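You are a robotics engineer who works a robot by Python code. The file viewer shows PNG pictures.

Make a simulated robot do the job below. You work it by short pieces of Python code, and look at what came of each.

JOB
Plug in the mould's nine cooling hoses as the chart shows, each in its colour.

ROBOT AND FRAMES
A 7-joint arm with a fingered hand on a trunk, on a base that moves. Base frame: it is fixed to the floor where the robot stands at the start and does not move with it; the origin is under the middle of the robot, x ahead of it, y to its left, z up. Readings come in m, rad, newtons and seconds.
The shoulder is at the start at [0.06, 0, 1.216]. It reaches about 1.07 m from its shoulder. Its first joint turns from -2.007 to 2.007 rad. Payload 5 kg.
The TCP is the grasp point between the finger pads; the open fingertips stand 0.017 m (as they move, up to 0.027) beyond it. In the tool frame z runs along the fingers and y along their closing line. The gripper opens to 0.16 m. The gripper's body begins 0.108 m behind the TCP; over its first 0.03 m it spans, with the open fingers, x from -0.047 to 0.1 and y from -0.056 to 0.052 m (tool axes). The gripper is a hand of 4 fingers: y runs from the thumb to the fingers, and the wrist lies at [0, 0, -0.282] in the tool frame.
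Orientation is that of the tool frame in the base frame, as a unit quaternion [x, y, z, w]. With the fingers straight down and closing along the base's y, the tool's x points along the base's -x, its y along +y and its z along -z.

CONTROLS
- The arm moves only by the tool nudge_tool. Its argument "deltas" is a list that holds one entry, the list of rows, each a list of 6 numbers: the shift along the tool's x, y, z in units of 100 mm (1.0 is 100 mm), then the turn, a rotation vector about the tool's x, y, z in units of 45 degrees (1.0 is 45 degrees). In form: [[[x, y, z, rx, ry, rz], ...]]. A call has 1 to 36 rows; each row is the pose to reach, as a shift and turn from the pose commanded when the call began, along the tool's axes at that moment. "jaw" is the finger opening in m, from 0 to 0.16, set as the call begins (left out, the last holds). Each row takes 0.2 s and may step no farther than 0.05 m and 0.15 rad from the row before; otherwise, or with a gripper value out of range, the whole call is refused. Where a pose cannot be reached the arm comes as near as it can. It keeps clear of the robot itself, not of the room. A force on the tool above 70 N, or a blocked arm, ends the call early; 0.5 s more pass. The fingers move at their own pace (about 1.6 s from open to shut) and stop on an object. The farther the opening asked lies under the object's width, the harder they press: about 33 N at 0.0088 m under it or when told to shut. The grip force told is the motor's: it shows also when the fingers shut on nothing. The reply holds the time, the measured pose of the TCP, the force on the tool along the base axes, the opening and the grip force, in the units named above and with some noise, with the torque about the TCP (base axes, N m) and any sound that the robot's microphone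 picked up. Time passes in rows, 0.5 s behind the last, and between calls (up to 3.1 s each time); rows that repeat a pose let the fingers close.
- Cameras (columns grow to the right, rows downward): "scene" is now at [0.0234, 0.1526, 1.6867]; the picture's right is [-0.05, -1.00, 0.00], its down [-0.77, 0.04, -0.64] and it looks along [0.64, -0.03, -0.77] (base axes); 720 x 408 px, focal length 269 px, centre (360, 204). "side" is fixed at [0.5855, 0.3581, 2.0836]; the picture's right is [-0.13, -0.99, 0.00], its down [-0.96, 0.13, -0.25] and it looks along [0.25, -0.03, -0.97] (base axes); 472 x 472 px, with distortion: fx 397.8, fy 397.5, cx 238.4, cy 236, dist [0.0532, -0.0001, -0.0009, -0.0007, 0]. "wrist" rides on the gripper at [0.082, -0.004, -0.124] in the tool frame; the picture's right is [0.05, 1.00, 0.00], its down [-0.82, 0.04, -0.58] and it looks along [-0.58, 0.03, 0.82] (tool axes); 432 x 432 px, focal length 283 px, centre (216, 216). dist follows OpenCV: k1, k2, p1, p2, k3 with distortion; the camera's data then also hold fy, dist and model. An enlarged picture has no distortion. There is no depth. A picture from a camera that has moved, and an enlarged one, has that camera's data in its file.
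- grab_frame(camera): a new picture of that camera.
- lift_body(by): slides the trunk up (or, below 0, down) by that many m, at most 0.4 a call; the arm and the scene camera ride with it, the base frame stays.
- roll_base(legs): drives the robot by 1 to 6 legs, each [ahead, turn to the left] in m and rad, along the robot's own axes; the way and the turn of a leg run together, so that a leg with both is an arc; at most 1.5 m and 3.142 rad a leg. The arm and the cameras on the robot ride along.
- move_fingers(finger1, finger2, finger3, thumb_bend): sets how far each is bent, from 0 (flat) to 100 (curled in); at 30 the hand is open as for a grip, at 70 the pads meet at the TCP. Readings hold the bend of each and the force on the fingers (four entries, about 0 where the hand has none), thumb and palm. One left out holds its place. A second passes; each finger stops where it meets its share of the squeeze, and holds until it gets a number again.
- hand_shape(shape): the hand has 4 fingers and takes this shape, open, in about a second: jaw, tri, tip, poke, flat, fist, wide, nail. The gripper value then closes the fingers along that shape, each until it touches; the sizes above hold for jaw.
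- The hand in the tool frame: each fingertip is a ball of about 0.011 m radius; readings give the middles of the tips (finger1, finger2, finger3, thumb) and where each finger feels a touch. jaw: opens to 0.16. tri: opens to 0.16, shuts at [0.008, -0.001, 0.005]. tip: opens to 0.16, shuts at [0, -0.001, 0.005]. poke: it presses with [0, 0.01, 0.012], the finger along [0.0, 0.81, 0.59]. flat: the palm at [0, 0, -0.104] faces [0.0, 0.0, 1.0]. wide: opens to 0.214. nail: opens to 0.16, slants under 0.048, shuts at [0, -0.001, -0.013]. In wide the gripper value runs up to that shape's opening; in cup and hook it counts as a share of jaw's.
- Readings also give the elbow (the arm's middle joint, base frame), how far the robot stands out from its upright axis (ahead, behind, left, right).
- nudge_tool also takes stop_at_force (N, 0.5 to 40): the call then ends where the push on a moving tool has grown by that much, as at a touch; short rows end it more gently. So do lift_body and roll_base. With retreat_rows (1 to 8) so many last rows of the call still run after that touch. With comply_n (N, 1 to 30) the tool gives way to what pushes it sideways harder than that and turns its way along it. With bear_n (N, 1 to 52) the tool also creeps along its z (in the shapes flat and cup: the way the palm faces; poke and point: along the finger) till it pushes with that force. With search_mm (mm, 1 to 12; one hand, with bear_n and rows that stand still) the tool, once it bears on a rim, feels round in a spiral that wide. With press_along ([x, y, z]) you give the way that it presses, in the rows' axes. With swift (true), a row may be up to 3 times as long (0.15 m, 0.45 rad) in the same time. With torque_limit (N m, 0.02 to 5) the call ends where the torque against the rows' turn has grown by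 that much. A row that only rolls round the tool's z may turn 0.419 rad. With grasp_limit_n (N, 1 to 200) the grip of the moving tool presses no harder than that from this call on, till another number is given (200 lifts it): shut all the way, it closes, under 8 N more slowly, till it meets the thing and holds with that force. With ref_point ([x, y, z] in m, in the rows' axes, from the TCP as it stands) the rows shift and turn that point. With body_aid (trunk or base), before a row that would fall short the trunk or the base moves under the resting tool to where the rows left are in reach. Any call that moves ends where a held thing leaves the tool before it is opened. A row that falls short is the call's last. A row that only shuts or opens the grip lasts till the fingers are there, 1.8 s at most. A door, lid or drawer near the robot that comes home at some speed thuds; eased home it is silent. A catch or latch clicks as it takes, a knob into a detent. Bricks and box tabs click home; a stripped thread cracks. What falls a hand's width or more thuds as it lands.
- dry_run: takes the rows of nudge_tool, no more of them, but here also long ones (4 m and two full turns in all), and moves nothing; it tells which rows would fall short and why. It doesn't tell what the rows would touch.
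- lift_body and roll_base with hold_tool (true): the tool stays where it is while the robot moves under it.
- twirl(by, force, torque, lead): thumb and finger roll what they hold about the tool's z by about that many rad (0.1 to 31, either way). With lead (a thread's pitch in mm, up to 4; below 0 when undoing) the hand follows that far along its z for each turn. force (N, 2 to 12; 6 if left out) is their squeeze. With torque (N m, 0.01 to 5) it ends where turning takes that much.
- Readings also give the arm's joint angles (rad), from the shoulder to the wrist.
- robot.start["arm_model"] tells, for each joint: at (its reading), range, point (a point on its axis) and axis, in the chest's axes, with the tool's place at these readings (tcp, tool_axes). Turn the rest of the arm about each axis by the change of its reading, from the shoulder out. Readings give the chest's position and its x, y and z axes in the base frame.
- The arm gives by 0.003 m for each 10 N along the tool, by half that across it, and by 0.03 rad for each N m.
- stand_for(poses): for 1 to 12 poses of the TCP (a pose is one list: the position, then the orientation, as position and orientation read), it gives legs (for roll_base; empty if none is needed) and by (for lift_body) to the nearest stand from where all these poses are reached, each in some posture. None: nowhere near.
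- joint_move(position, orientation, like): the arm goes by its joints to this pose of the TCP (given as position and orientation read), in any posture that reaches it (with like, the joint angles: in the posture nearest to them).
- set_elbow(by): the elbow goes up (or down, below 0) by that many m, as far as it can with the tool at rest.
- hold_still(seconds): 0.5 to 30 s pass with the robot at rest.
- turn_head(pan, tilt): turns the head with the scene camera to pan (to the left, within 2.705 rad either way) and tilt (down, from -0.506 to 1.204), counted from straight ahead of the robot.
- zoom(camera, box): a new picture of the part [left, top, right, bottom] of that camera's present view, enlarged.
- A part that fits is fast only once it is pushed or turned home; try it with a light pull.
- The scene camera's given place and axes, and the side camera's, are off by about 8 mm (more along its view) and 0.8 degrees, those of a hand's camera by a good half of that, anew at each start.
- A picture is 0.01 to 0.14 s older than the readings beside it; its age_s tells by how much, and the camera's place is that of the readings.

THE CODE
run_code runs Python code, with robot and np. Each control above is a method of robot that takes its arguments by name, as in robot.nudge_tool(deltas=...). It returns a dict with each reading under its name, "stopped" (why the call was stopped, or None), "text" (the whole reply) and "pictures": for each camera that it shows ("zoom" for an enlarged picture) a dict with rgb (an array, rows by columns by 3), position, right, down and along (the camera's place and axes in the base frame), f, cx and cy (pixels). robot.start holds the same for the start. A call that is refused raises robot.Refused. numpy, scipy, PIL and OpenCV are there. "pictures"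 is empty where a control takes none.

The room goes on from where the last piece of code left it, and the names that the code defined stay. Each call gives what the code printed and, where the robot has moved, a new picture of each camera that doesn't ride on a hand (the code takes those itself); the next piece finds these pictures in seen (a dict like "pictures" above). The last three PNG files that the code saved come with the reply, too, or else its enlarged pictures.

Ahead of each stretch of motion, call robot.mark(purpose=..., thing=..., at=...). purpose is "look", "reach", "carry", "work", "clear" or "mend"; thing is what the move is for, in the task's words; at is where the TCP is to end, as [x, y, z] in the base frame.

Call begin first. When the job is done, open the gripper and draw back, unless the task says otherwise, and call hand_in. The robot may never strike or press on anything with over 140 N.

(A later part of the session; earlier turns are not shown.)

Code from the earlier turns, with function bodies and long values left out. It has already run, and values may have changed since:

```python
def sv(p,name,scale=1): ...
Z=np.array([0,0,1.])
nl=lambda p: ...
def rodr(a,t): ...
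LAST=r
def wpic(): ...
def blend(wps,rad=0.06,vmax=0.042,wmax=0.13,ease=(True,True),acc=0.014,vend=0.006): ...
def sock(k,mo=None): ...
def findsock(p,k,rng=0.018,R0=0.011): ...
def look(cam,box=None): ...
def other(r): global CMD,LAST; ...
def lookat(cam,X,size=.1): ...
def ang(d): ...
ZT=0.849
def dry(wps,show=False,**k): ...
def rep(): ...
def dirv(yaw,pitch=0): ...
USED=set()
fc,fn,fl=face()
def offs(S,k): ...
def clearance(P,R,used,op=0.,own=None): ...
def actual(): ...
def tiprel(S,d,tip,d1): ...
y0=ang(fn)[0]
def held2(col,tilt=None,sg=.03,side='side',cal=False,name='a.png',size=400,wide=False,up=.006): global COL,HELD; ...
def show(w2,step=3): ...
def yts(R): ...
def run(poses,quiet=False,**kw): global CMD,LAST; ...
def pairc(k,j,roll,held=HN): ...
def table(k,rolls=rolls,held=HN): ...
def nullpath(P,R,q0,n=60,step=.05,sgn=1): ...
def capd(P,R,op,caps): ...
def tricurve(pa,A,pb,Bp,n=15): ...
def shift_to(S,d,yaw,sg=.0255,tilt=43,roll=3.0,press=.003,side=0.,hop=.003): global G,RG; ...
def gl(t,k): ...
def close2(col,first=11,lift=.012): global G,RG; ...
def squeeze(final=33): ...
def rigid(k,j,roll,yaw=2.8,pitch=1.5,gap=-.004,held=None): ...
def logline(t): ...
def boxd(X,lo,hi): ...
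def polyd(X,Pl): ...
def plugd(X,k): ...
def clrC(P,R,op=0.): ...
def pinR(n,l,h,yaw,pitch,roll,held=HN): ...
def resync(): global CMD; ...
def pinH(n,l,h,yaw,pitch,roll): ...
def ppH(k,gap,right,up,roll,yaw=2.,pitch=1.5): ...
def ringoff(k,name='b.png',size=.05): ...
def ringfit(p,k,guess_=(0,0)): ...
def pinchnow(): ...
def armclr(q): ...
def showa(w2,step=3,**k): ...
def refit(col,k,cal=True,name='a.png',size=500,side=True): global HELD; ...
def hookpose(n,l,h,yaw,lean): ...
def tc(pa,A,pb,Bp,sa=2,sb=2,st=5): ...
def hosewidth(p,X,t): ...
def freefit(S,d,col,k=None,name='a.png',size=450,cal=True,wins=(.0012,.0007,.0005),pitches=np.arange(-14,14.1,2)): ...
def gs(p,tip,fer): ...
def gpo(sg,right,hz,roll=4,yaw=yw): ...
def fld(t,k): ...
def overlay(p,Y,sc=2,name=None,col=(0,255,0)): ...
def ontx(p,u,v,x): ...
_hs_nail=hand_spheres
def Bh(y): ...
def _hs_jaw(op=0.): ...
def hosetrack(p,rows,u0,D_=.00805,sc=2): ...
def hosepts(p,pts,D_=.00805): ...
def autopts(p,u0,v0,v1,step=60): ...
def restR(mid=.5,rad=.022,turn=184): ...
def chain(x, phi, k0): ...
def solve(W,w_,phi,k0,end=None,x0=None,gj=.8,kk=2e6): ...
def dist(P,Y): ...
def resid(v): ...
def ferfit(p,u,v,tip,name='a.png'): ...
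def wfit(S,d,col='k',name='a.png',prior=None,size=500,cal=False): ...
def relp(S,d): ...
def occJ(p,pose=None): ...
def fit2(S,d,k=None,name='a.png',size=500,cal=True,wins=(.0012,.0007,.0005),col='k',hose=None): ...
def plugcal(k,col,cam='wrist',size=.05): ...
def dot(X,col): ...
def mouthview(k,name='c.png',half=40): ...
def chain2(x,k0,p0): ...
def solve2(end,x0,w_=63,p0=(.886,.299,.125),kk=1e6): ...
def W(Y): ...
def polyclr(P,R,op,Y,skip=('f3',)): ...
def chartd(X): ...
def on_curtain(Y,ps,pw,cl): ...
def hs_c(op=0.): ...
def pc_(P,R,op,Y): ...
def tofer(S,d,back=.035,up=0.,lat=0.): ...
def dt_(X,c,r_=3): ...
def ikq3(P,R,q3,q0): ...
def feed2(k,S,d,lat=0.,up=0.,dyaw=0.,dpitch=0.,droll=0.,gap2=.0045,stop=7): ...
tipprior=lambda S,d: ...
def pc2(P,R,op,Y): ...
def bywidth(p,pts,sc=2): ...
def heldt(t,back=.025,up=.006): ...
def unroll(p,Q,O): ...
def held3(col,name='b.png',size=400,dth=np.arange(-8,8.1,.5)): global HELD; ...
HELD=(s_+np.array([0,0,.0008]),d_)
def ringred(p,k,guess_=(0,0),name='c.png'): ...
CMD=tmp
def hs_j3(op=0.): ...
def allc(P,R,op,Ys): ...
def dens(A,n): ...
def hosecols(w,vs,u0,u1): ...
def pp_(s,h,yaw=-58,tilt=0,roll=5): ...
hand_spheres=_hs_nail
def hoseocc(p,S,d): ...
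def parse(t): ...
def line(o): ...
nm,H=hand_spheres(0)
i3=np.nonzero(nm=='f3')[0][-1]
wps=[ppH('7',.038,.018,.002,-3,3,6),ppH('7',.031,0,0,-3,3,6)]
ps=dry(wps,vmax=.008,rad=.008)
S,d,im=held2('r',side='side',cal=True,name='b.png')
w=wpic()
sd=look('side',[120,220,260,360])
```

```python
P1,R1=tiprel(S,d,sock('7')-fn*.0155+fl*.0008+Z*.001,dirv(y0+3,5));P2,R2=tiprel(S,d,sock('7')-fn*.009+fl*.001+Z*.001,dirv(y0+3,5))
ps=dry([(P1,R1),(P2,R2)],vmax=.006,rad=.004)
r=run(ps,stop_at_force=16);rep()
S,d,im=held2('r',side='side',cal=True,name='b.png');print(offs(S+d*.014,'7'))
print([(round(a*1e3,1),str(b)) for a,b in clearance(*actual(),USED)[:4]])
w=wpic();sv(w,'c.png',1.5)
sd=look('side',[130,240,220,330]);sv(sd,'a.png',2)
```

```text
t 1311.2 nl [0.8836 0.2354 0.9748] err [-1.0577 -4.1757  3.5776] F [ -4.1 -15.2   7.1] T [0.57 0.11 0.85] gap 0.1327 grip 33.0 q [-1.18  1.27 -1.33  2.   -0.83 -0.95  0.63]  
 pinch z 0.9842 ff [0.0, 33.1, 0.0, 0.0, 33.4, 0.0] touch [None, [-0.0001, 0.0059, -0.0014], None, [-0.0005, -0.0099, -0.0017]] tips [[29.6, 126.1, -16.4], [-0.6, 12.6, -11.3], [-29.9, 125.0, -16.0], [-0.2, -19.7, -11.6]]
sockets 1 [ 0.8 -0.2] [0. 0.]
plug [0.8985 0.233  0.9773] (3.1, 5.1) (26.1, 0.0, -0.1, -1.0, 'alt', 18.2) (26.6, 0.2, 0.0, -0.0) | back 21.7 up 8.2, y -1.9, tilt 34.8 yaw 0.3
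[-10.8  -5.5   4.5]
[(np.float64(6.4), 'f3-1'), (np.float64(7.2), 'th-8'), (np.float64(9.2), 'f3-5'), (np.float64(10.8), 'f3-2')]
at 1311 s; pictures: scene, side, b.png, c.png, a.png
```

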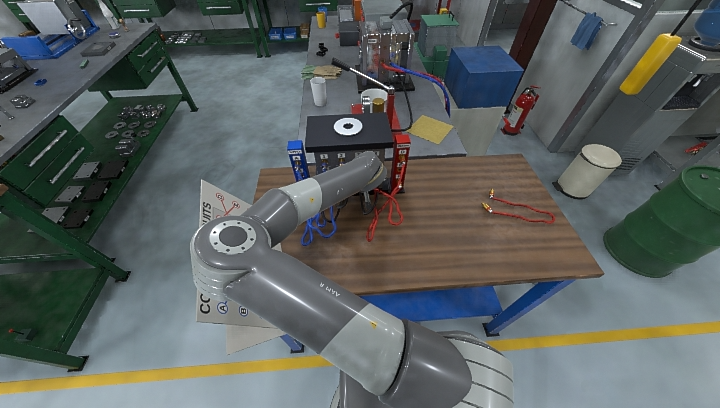

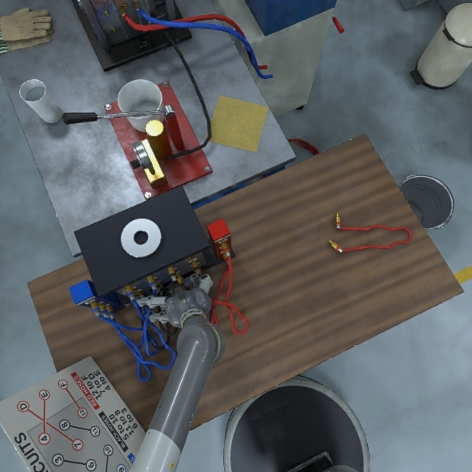

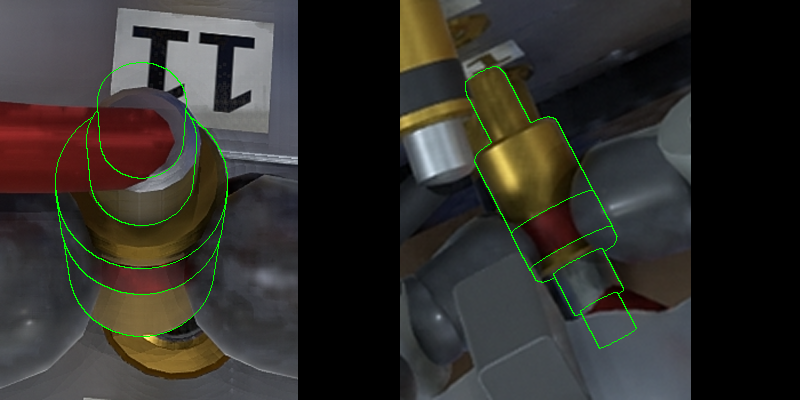

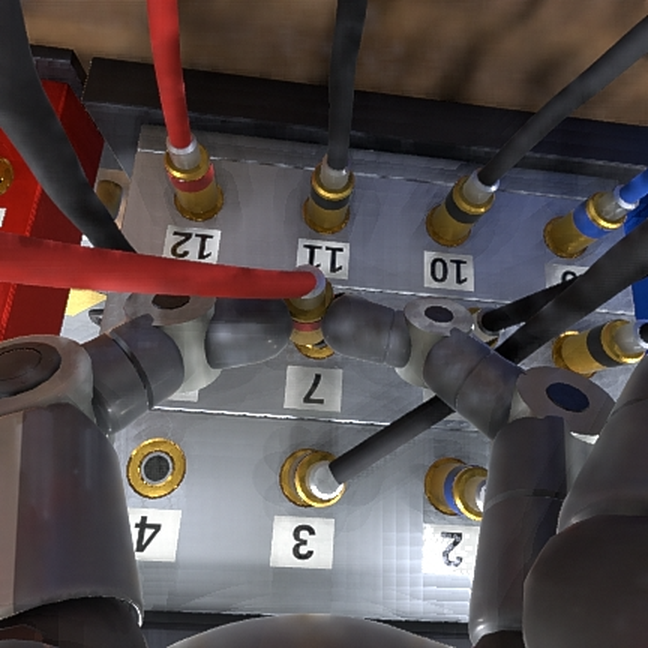

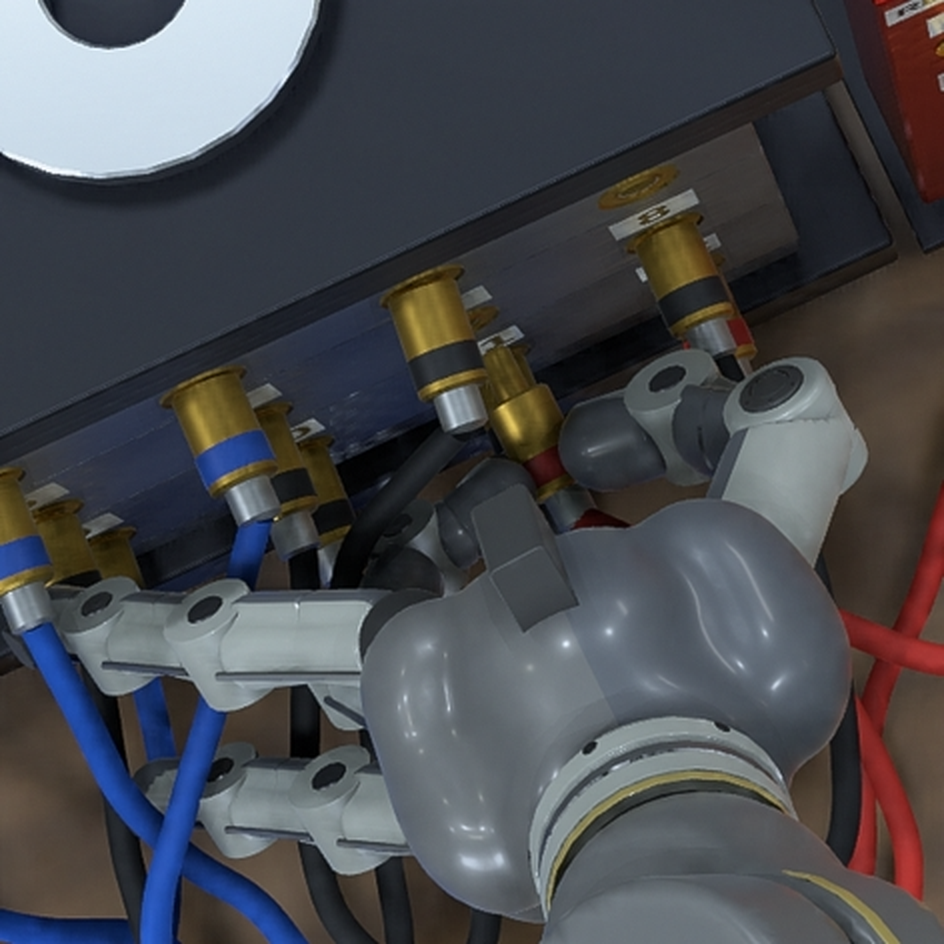

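```python
Pc,Rc=CMD
ps=[(Pc+(fl*.012-Z*.006-fn*.003)*a,Rc) for a in (.25,.5,.75,1.)]
r=run(ps,stop_at_force=16);rep()
S,d,im=held2('r',side='side',cal=True,name='b.png');print(offs(S+d*.014,'7'))
print([(round(a*1e3,1),str(b)) for a,b in clearance(*actual(),USED)[:4]])
w=wpic();sv(w,'c.png',1.5)
sd=look('side',[120,240,230,350]);sv(sd,'a.png',2)
```

```text
t 1312.4 nl [0.8804 0.2404 0.9715] err [ -1.3162 -11.1545   6.2776] F [ -2.2 -23.8  13. ] T [1.23 0.16 0.59] gap 0.1325 grip 35.4 q [-1.19  1.28 -1.32  2.   -0.83 -0.95  0.66]  
 pinch z 0.9821 ff [0.0, 34.9, 0.0, 0.1, 35.0, 0.1] touch [None, [0.0003, 0.0052, -0.0009], None, [-0.0004, -0.0125, -0.002]] tips [[30.0, 124.4, -14.4], [-0.5, 11.8, -11.8], [-30.5, 125.3, -14.9], [0.1, -20.5, -11.3]]
sockets 1 [0.6 1. ] [0. 0.]
plug [0.8981 0.2363 0.9736] (-3.7, 4.9) (28.1, 0.5, -0.2, -1.0, 'alt', 17.6) (20.1, -0.2, 0.1, 0.4) | back 23.2 up 8.6, y -2.5, tilt 34.8 yaw -5.4
[-11.2  -3.8   0.8]
[(np.float64(4.0), 'f3-1'), (np.float64(9.5), 'f3-5'), (np.float64(10.3), 'th-8'), (np.float64(10.8), 'f2-6')]
at 1313 s; pictures: scene, side, b.png, c.png, a.png
```

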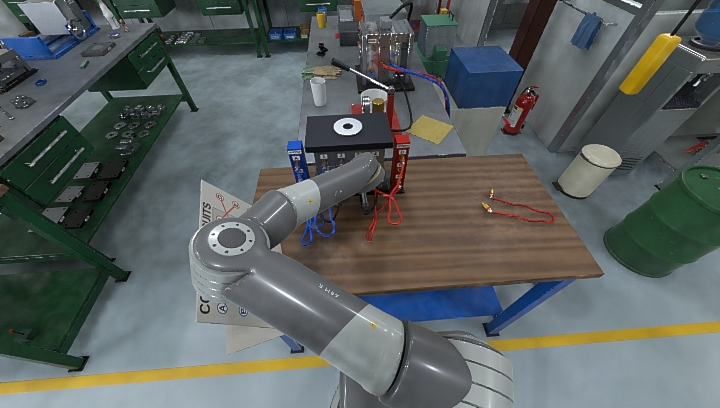

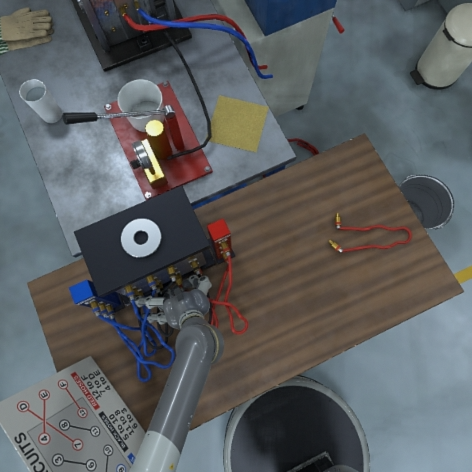

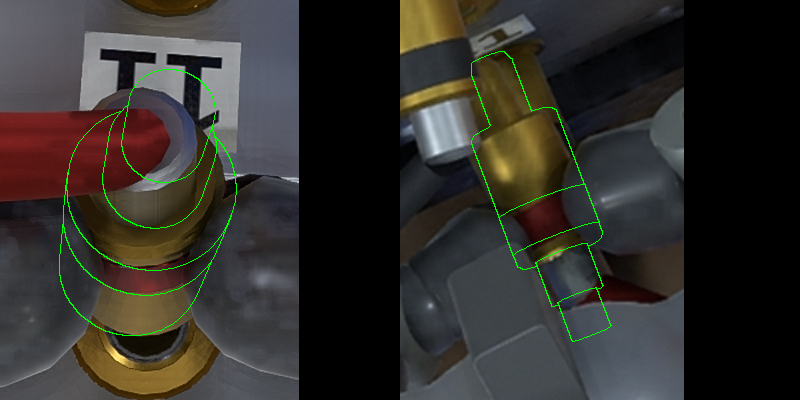

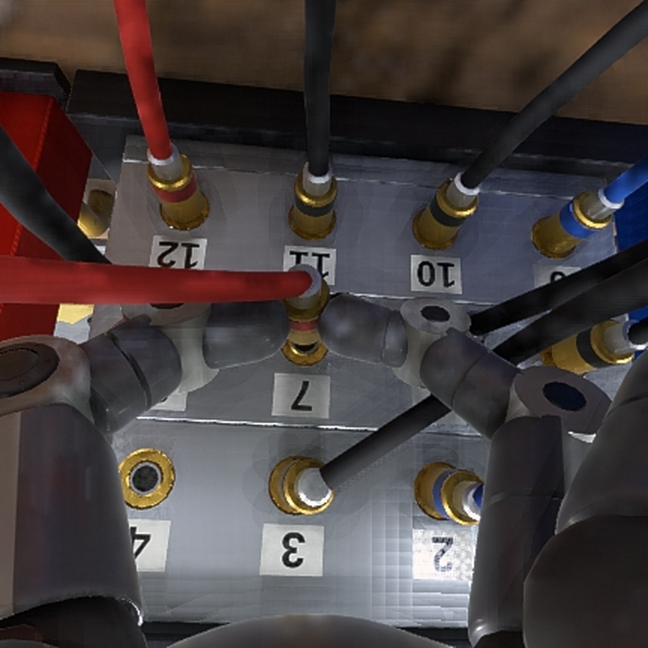

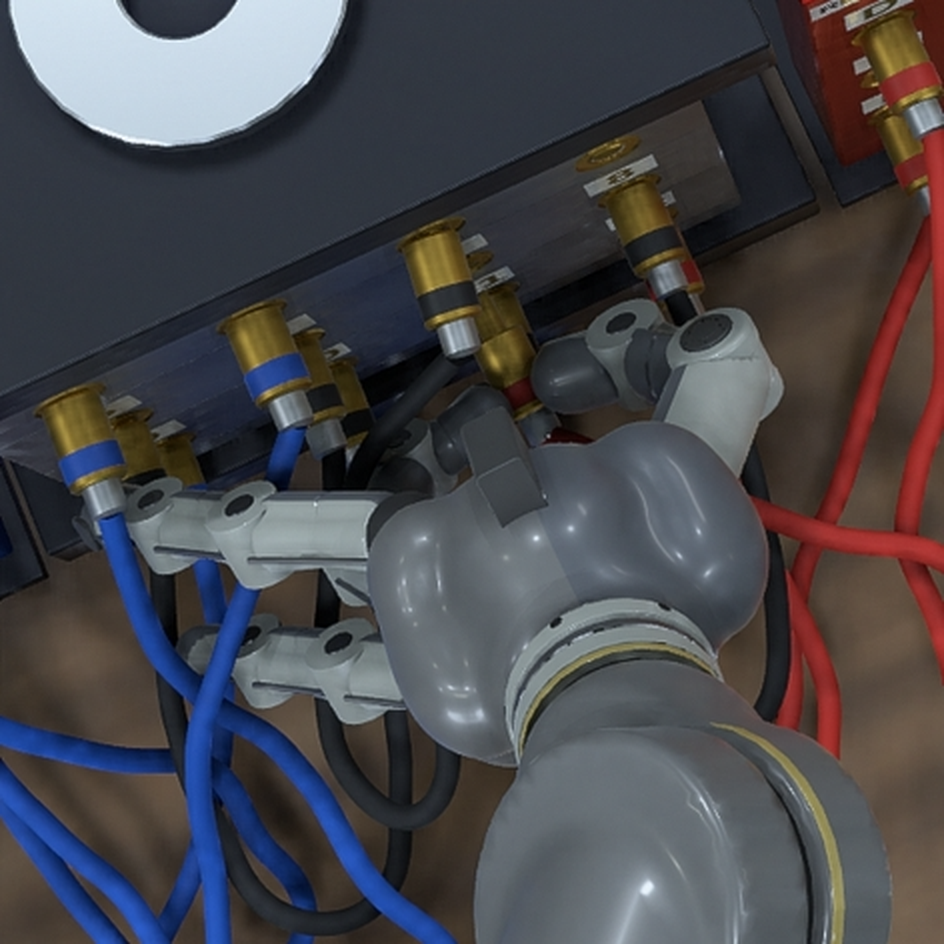

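```python
r=other(robot.hold_still(seconds=2));print(nl(np.array(r['force'])).round(1),nl(np.array(r['wrist_torque'])).round(2),(nl(np.array(r['position']))-nl(CMD[0]))*1e3);rep()
sv(lookat('wrist',sock('6')-fn*.05+Z*.01,.11),'a.png',2)
sv(lookat('side',sock('6')-fn*.05,.12),'b.png',2)
```

```text
[ -1.6 -22.2  12.8] [1.22 0.18 0.6 ] [ -1.447  -10.5863   6.2776]
 pinch z 0.9822 ff [0.0, 34.8, 0.1, 0.0, 35.0, 0.0] touch [None, [0.0003, 0.0051, -0.0007], None, [0.0006, -0.0114, -0.0013]] tips [[30.0, 124.4, -14.4], [-0.5, 11.8, -11.8], [-30.5, 125.3, -14.9], [0.1, -20.5, -11.3]]
at 1315 s; pictures: scene, side, a.png, b.png
```

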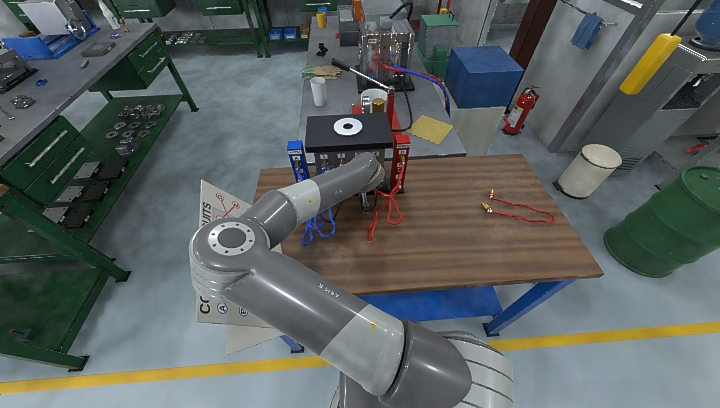

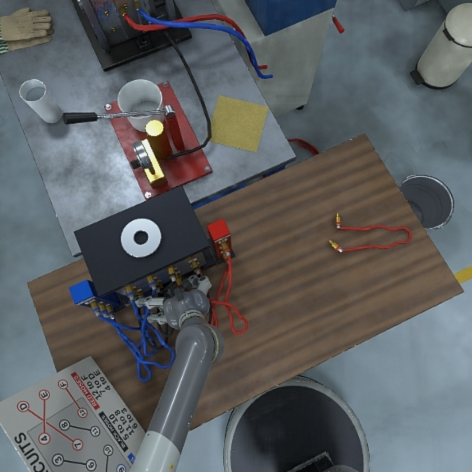

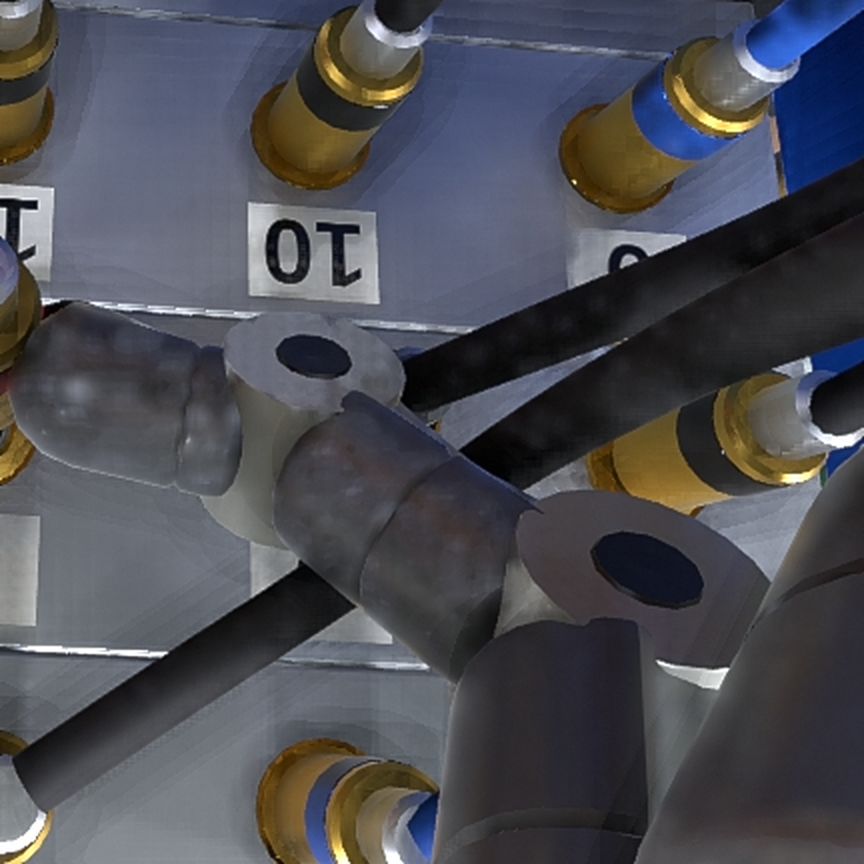

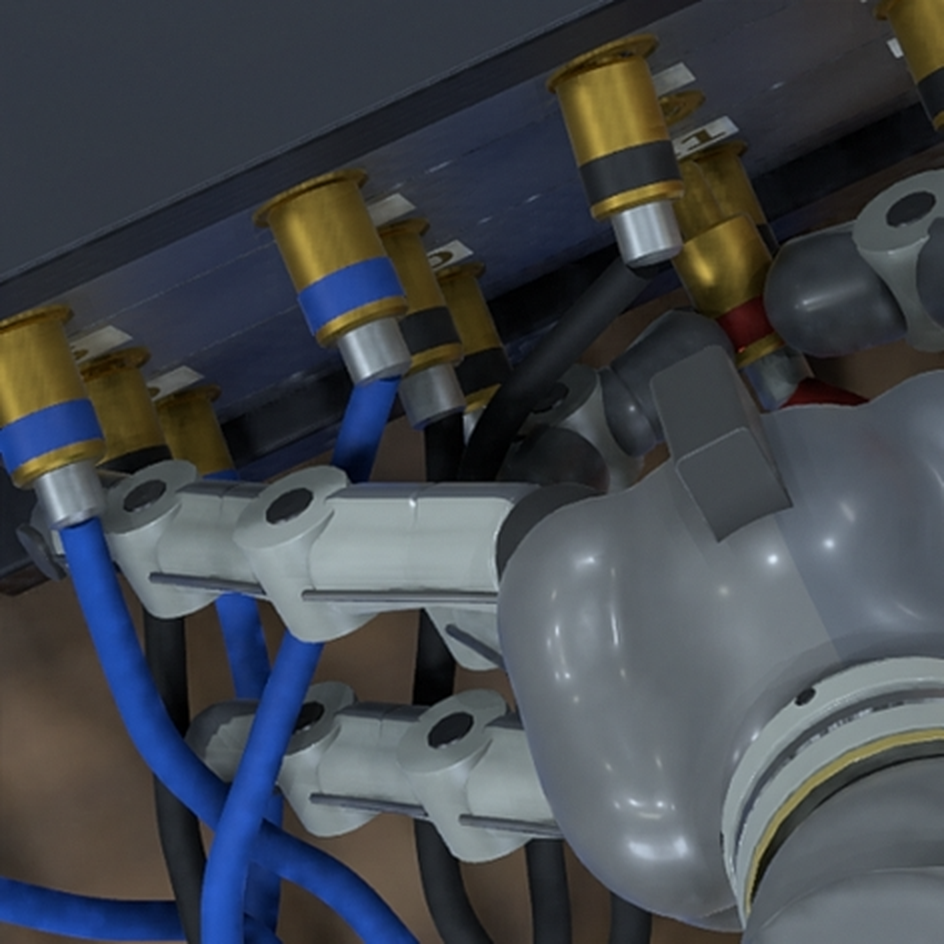

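```python
s_,d_=HELD;d_=np.array([-np.cos(np.radians(34.8)),np.radians(.3),np.sin(np.radians(34.8))]);d_/=np.linalg.norm(d_)
rear=HELD[0]-HELD[1]*.028;rear[1]=-.0040;HELD=(rear+d_*.0275,d_)
S,d,im=held2('r',side=False,cal=True,name='b.png');print(offs(S+d*.014,'7'),ang(d))
w=lookat('wrist',sock('7')-fn*.02,.05);sv(w,'a.png',2)
sv(lookat('side',sock('7')-fn*.015,.05),'c.png',2)
```

```text
sockets 1 [0.6 1. ] [0. 0.]
plug [0.8976 0.2382 0.9739] (2.1, 5.5) (30.5, 0.5, -0.1, 1.0, 'alt', 18.7) (30.4, 0.0, 0.0, -0.0) | back 22.7 up 8.6, y -3.0, tilt 34.3 yaw 0.3
[-11.8  -0.6   1.2] (2.1, 5.5)
at 1315 s; pictures: b.png, a.png, c.png
```

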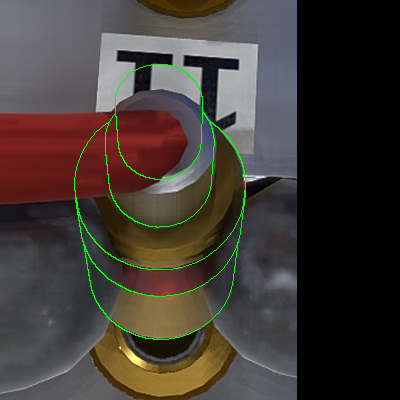

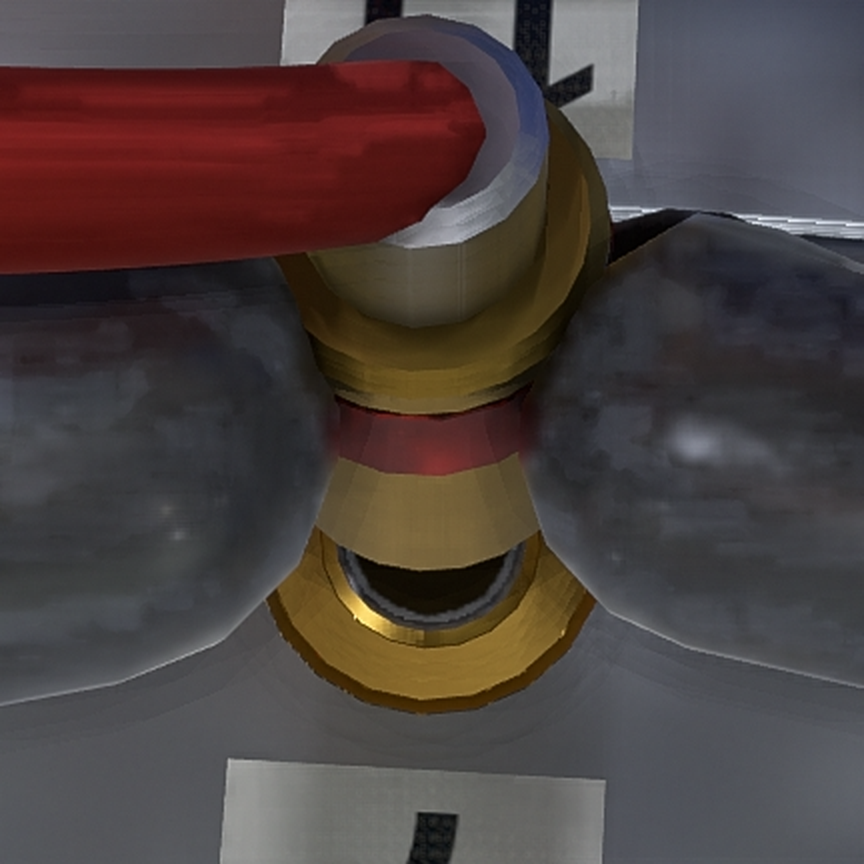

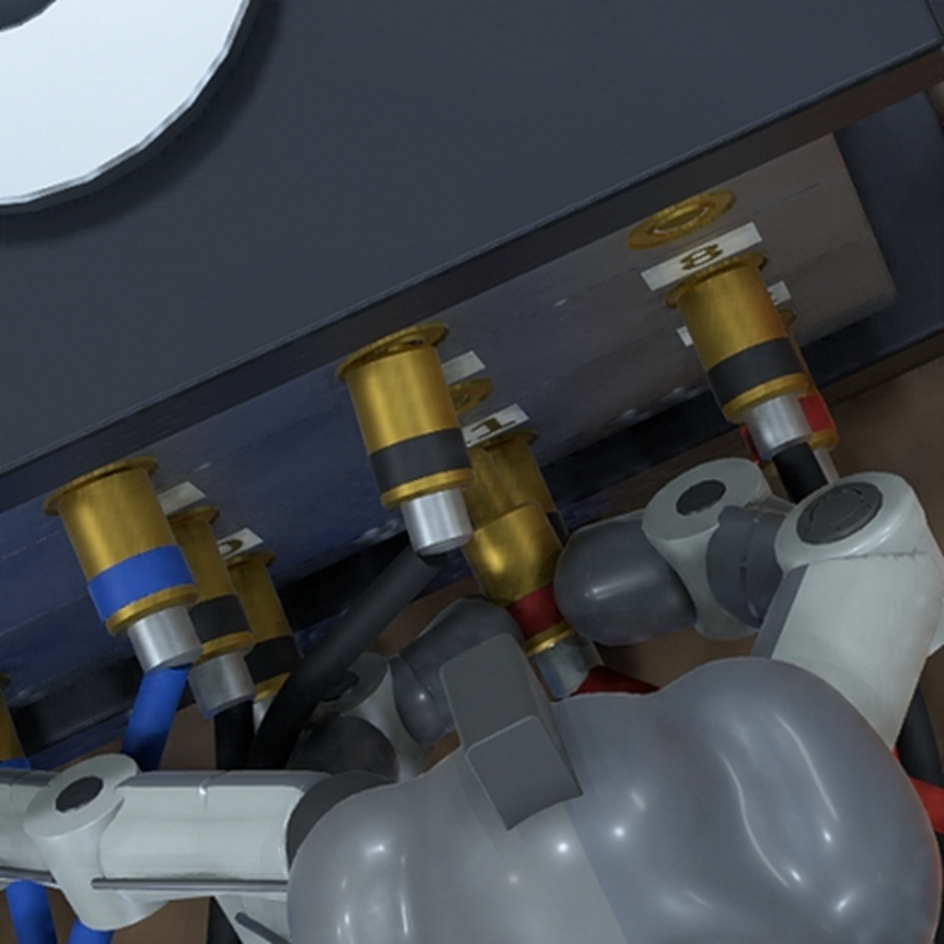

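```python
Pc,Rc=CMD
ps=[(Pc+(fn*.009-fl*.0008-Z*.0003)*a,Rc) for a in (.4,.8,1.)]
r=run(ps);rep()
S,d,im=held2('r',side=False,cal=True,name='b.png');print(offs(S+d*.014,'7'),ang(d))
print([(round(a*1e3,1),str(b)) for a,b in clearance(*actual(),USED)[:4]])
w=lookat('wrist',sock('7')-fn*.02,.05);sv(w,'a.png',1.5)
sv(lookat('side',sock('7')-fn*.015,.05),'c.png',2)
```

```text
t 1315.5 nl [0.8895 0.243  0.9696] err [-1.1611 -7.7118  4.6776] F [ -8.6 -21.6  11.2] T [0.97 0.05 1.38] gap 0.1343 grip 35.5 q [-1.17  1.28 -1.31  1.98 -0.82 -0.95  0.64]  
 pinch z 0.9812 ff [0.1, 35.3, 0.0, 0.1, 35.3, 0.0] touch [None, [-0.0006, 0.0058, -0.0007], None, [-0.0002, -0.0127, -0.0016]] tips [[30.5, 125.7, -15.9], [-0.5, 11.8, -11.8], [-30.5, 125.3, -14.9], [0.1, -20.5, -11.3]]
no sockets
plug [0.9031 0.2399 0.9738] (3.7, 5.5) (27.8, 0.0, -0.1, 0.0, 'alt', 18.5) (28.2, 0.0, 0.0, -0.0) | back 22.7 up 8.6, y -3.2, tilt 34.3 yaw 0.3
[-6.3  1.6  1.2] (3.7, 5.5)
[(np.float64(4.1), 'f3-1'), (np.float64(6.1), 'f2-6'), (np.float64(7.3), 'f3-5'), (np.float64(8.0), 'th-8')]
at 1316 s; pictures: scene, side, b.png, a.png, c.png
```

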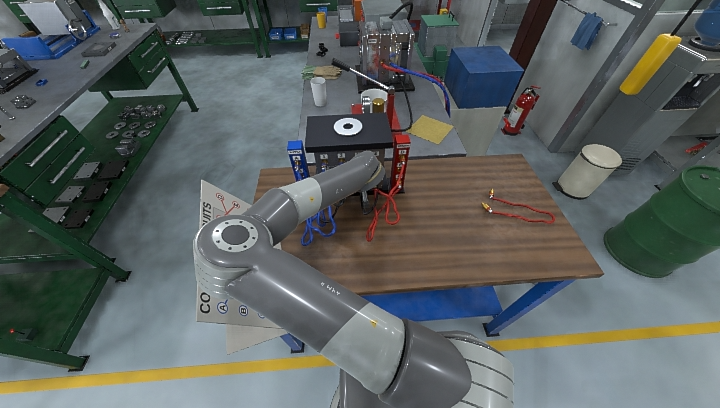

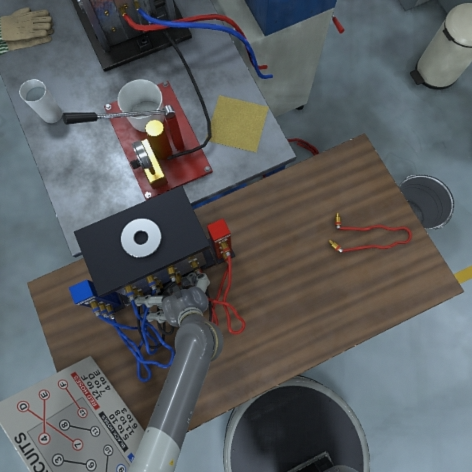

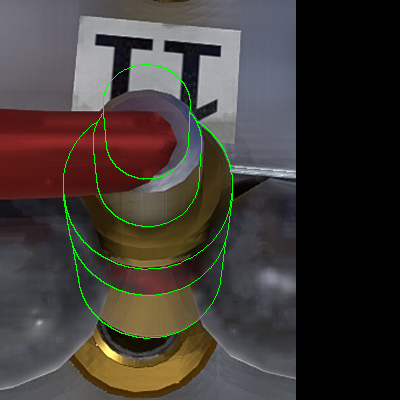

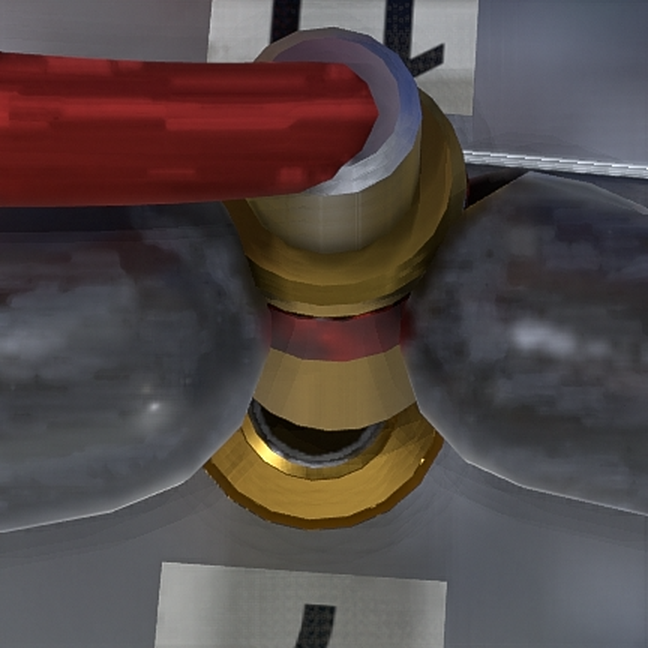

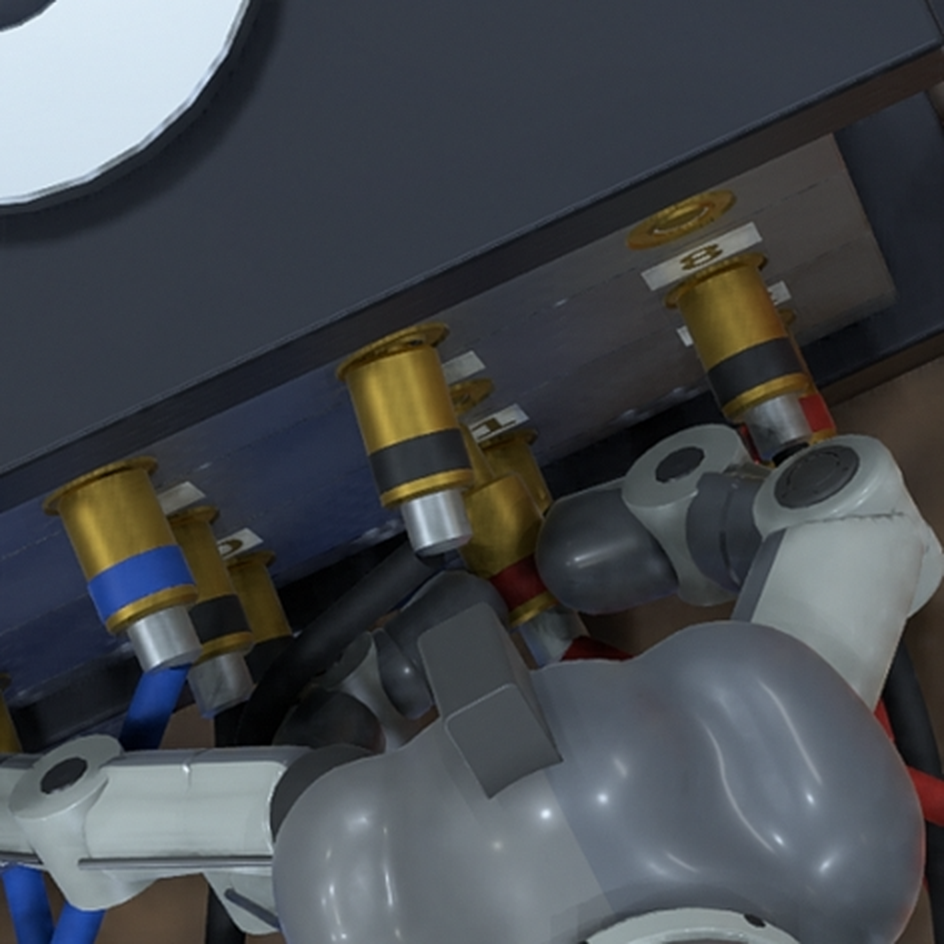

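```python
sv(lookat('side',sock('1')-fn*.05-Z*.03-fl*.01,.11),'a.png',2)
sv(lookat('scene',sock('1')-fn*.03-Z*.02-fl*.02,.12),'b.png',1.5)
P,R=actual();nm,H=hand_spheres(0);X=P+H[:,:3]@R.T
for f_ in ('f1','f3'):
    print(f_,(np.array([nl(x) for x in X[nm==f_][::-4]])-[0,0,ZT]).round(3).tolist())
sv(look('wrist',[292,140,432,280]),'c.png',1.5)
```

```text
f1 [[0.847, 0.365, 0.113], [0.839, 0.351, 0.124], [0.831, 0.337, 0.135], [0.822, 0.323, 0.146], [0.814, 0.309, 0.157], [0.806, 0.295, 0.168], [0.797, 0.282, 0.18]]
f3 [[0.893, 0.368, 0.151], [0.885, 0.354, 0.162], [0.877, 0.341, 0.173], [0.868, 0.327, 0.185], [0.86, 0.313, 0.196], [0.852, 0.299, 0.207], [0.843, 0.285, 0.218]]
at 1316 s; pictures: a.png, b.png, c.png
```

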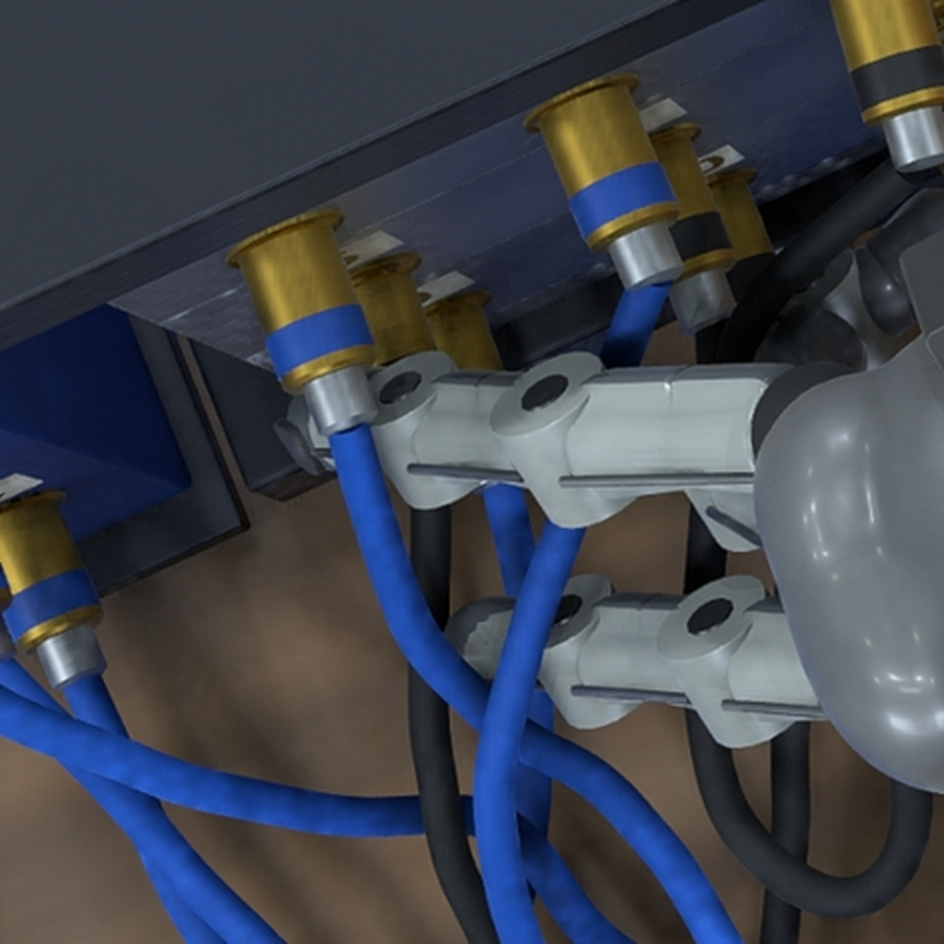

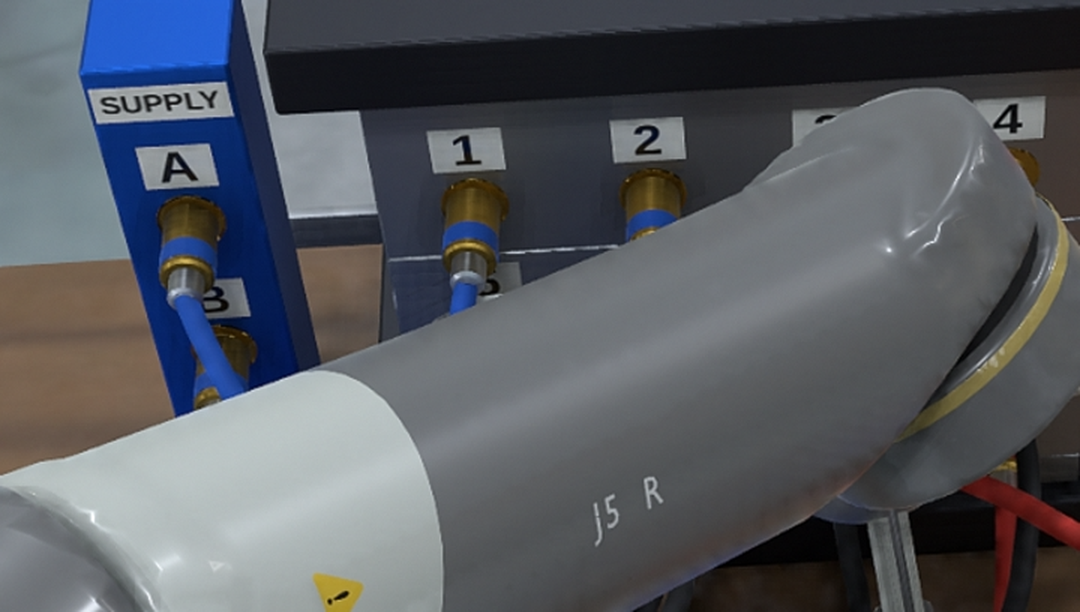

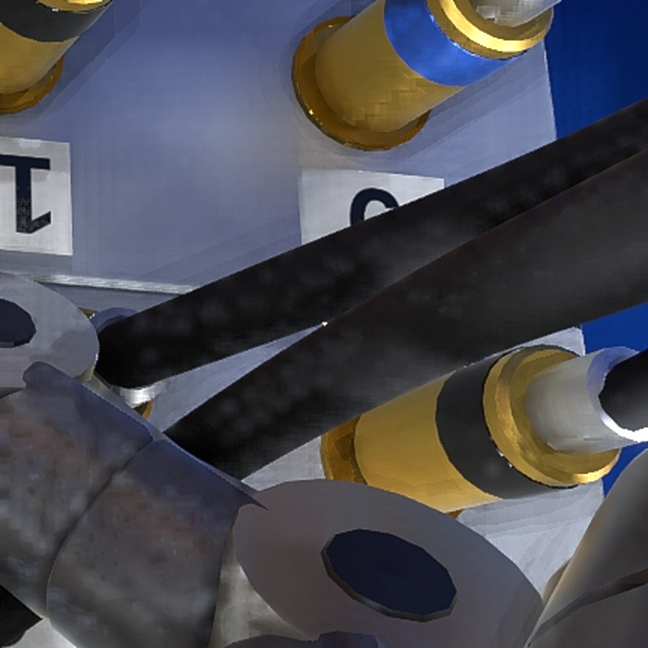

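```python
def hs_n2(op=0.):
    nm,H=_hs_nail(op);ex=[];names=[]
    k=(nm=='f3')|(nm=='f1');H=H.copy();H[k,3]=.0105
    def drum(c,r_,hl,name):
        for s_ in (-1,1):
            for a in np.linspace(0,2*np.pi,14,endpoint=False): ex.append((c[0]+s_*(hl-.001),c[1]+(r_-.001)*np.cos(a),c[2]+(r_-.001)*np.sin(a),.001));names.append(name)
    for x,n_ in ((.03,'f1'),(-.03,'f3')):
        t=np.array([x,.125,-.0155]);u=np.array([0,-.085,-.0895]);u/=np.linalg.norm(u)
        drum(t+u*.023,.009,.0115,n_+'d');drum(t+u*.055,.0105,.0125,n_+'p')
    drum(np.array([0,.0385+op*.9,-.0176]),.009,.0115,'f2d');drum(np.array([0,-.042-op*.9,-.0213]),.0115,.014,'thd')
    return np.r_[nm,names],np.vstack([H,ex])
hand_spheres=hs_n2
Pa,Ra=actual();print(np.round(yts(Ra),1),[(round(a*1e3,1),str(b)) for a,b in clearance(Pa,Ra,USED)[:5]])
Sp=Pa+Ra@HELD[0];dp=Ra@HELD[1];m_=Sp-dp*.0227
def posefor(gap,droll,dyaw,dpitch):
    Rm=rodr(fn,np.radians(droll))@rodr(Z,np.radians(dyaw))@rodr(fl,-np.radians(dpitch));M=sock('7')-fn*(gap+.0227)
    return M+Rm@(Pa-m_),Rm@Ra
for gap in (.014,.006,0):
    res=[]
    for dr in np.arange(-6,1.1,1):
        for dy in (-2,0,2):
            for dpi in (-3,0,3,6):
                c=clearance(*posefor(gap,dr,dy,dpi),USED);res.append((round(c[0][0]*1e3,1),dr,dy,dpi,[(round(a*1e3,1),str(b)) for a,b in c[:5]]))
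    res.sort(reverse=True);print(gap);[print('  ',x) for x in res[:2]];print('  ',[x for x in res if x[2]==0 and x[3]==0][0])
```

```text
[ 1.2 39.9 -3.5] [(np.float64(3.9), 'f3d-1'), (np.float64(6.1), 'f2-6'), (np.float64(8.0), 'th-8'), (np.float64(8.3), 'f3-5'), (np.float64(13.2), 'f3-2')]
0.014
   (np.float64(4.5), np.float64(-3.0), 2, 6, [(np.float64(4.5), 'f2-6'), (np.float64(5.8), 'f3d-1'), (np.float64(7.0), 'f3-5'), (np.float64(7.9), 'thd-8'), (np.float64(18.3), 'f3-2')])
   (np.float64(4.4), np.float64(-3.0), 2, 3, [(np.float64(4.4), 'f2-6'), (np.float64(5.8), 'f3d-1'), (np.float64(6.2), 'f3-5'), (np.float64(8.1), 'thd-8'), (np.float64(15.7), 'f3-2')])
   (np.float64(3.9), np.float64(-3.0), 0, 0, [(np.float64(3.9), 'f2-6'), (np.float64(4.0), 'f3d-1'), (np.float64(5.2), 'f3-5'), (np.float64(9.4), 'thd-8'), (np.float64(11.8), 'f3-2')])
0.006
   (np.float64(3.6), np.float64(-2.0), 2, 6, [(np.float64(3.6), 'f2-6'), (np.float64(4.0), 'f3d-1'), (np.float64(6.1), 'thd-8'), (np.float64(8.1), 'f3-5'), (np.float64(11.5), 'f3-2')])
   (np.float64(3.0), np.float64(-3.0), 2, 6, [(np.float64(3.0), 'f2-6'), (np.float64(5.4), 'f3d-1'), (np.float64(6.2), 'f3-5'), (np.float64(6.6), 'thd-8'), (np.float64(12.0), 'f3-2')])
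   (np.float64(2.1), np.float64(-4.0), 0, 0, [(np.float64(2.1), 'f2-6'), (np.float64(3.3), 'f3-5'), (np.float64(3.4), 'f3-1'), (np.float64(7.1), 'f3-face'), (np.float64(7.2), 'f3-2')])
0
   (np.float64(0.7), np.float64(-3.0), 2, 6, [(np.float64(0.7), 'f2-6'), (np.float64(1.8), 'f3d-1'), (np.float64(4.8), 'thd-8'), (np.float64(6.2), 'f3-5'), (np.float64(7.6), 'f3-2')])
   (np.float64(0.7), np.float64(-3.0), 2, 3, [(np.float64(0.7), 'f2-6'), (np.float64(1.8), 'f3d-1'), (np.float64(4.9), 'thd-8'), (np.float64(5.8), 'f3-5'), (np.float64(5.8), 'f3-2')])
   (np.float64(0.1), np.float64(-2.0), 0, 0, [(np.float64(0.1), 'f3d-1'), (np.float64(0.5), 'f2-6'), (np.float64(1.1), 'f3-face'), (np.float64(4.2), 'f3-2'), (np.float64(5.7), 'thd-8')])
at 1316 s; pictures: none, as the robot has not moved
```

```python
def meas7(name='b.png'):
    S,d,im=held2('r',side=False,cal=False,name=name)
    o=[];ims=[]
    for k_ in ('11','10'):
        o_,im_=plugcal(k_,'k');o.append(o_)
    sh=np.mean(o,0);print('tip raw',offs(S+d*.014,'7'),'cal',offs(S+d*.014-sh,'7'),ang(d),'F',nl(np.array(LAST['force'])).round(1))
    return S-sh,d
S,d=meas7()
try: print(findsock(look('wrist',[20,20,412,412]),'4',rng=.004,R0=.0115))
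except Exception as e: print(e)
```

```text
plug [0.9031 0.2399 0.9738] (3.7, 5.5) (26.8, 0.0, -0.1, 0.0, 'alt', 18.4) (27.3, 0.0, 0.0, -0.0) | back 22.7 up 8.6, y -3.2, tilt 34.3 yaw 0.3
wrist 11 [0.5 1. ] [-25.2   0.6   1. ] (-0.0, -0.5)
wrist 10 [1.5 0.5] [-26.1   1.2   1. ] (-0.9, 0.3)
tip raw [-6.3  1.6  1.2] cal [-5.6  0.7  0.3] (3.7, 5.5) F [ -8.6 -21.6  11.2]
{'uv': array([ 72.6414, 330.3084]), 'off': array([0.   , 0.001]), 'rad': np.float64(0.011304993515734076), 'inl': np.float64(0.6666666666666666), 'sc': 0.5843673944473267}
at 1316 s; pictures: b.png
```

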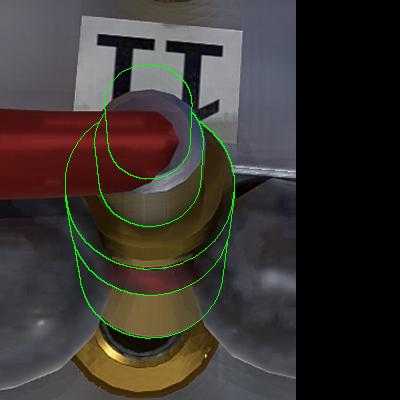

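```python
P1,R1=tiprel(S,d,sock('7')-fn*.0015-fl*.0003,dirv(y0+2.5,2.5))
tip=sock('7')-fn*.0015;Rm=rodr(fn,np.radians(-1));P1=tip+Rm@(P1-tip);R1=Rm@R1
r=run(blend([tuple(CMD),(P1,R1)],vmax=.006)+[(P1,R1)]);rep()
S,d=meas7()
print([(round(a*1e3,1),str(b)) for a,b in clearance(*actual(),USED)[:4]])
sv(lookat('side',sock('7')-fn*.015,.05),'c.png',2)
```

```text
t 1316.4 nl [0.8909 0.2432 0.9711] err [-3.814  -7.0847  5.1995] F [-11.6 -20.1  10. ] T [ 0.72 -0.    1.51] gap 0.1351 grip 36.2 q [-1.16  1.27 -1.32  1.93 -0.97 -0.93  0.74]  
 pinch z 0.9822 ff [0.0, 35.6, 0.1, 0.0, 35.8, 0.0] touch [None, [0.0004, 0.0049, -0.0017], None, [0.0, -0.0122, -0.0015]] tips [[29.8, 127.4, -16.4], [-0.2, 11.1, -11.0], [-30.3, 125.2, -15.6], [0.1, -20.5, -11.3]]
plug [0.9079 0.2399 0.9737] (2.6, 2.9) (25.3, 0.5, -0.2, 0.0, 'alt', 16.6) (26.2, 0.0, 0.0, -0.0) | back 22.5 up 8.2, y -3.4, tilt 34.0 yaw 0.3
wrist 11 [0.5 1.5] [-24.9   0.7   1.4] (0.1, -0.2)
wrist 10 [1. 1.] [-25.1   1.    1.1] (-0.7, 0.3)
tip raw [-1.4  1.3  0.5] cal [-1.5  0.5 -0.8] (2.6, 2.9) F [-11.6 -20.1  10. ]
[(np.float64(1.3), 'f3d-1'), (np.float64(4.0), 'f2-6'), (np.float64(5.8), 'f3-5'), (np.float64(9.0), 'f3-2')]
at 1316 s; pictures: scene, side, b.png, c.png
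```

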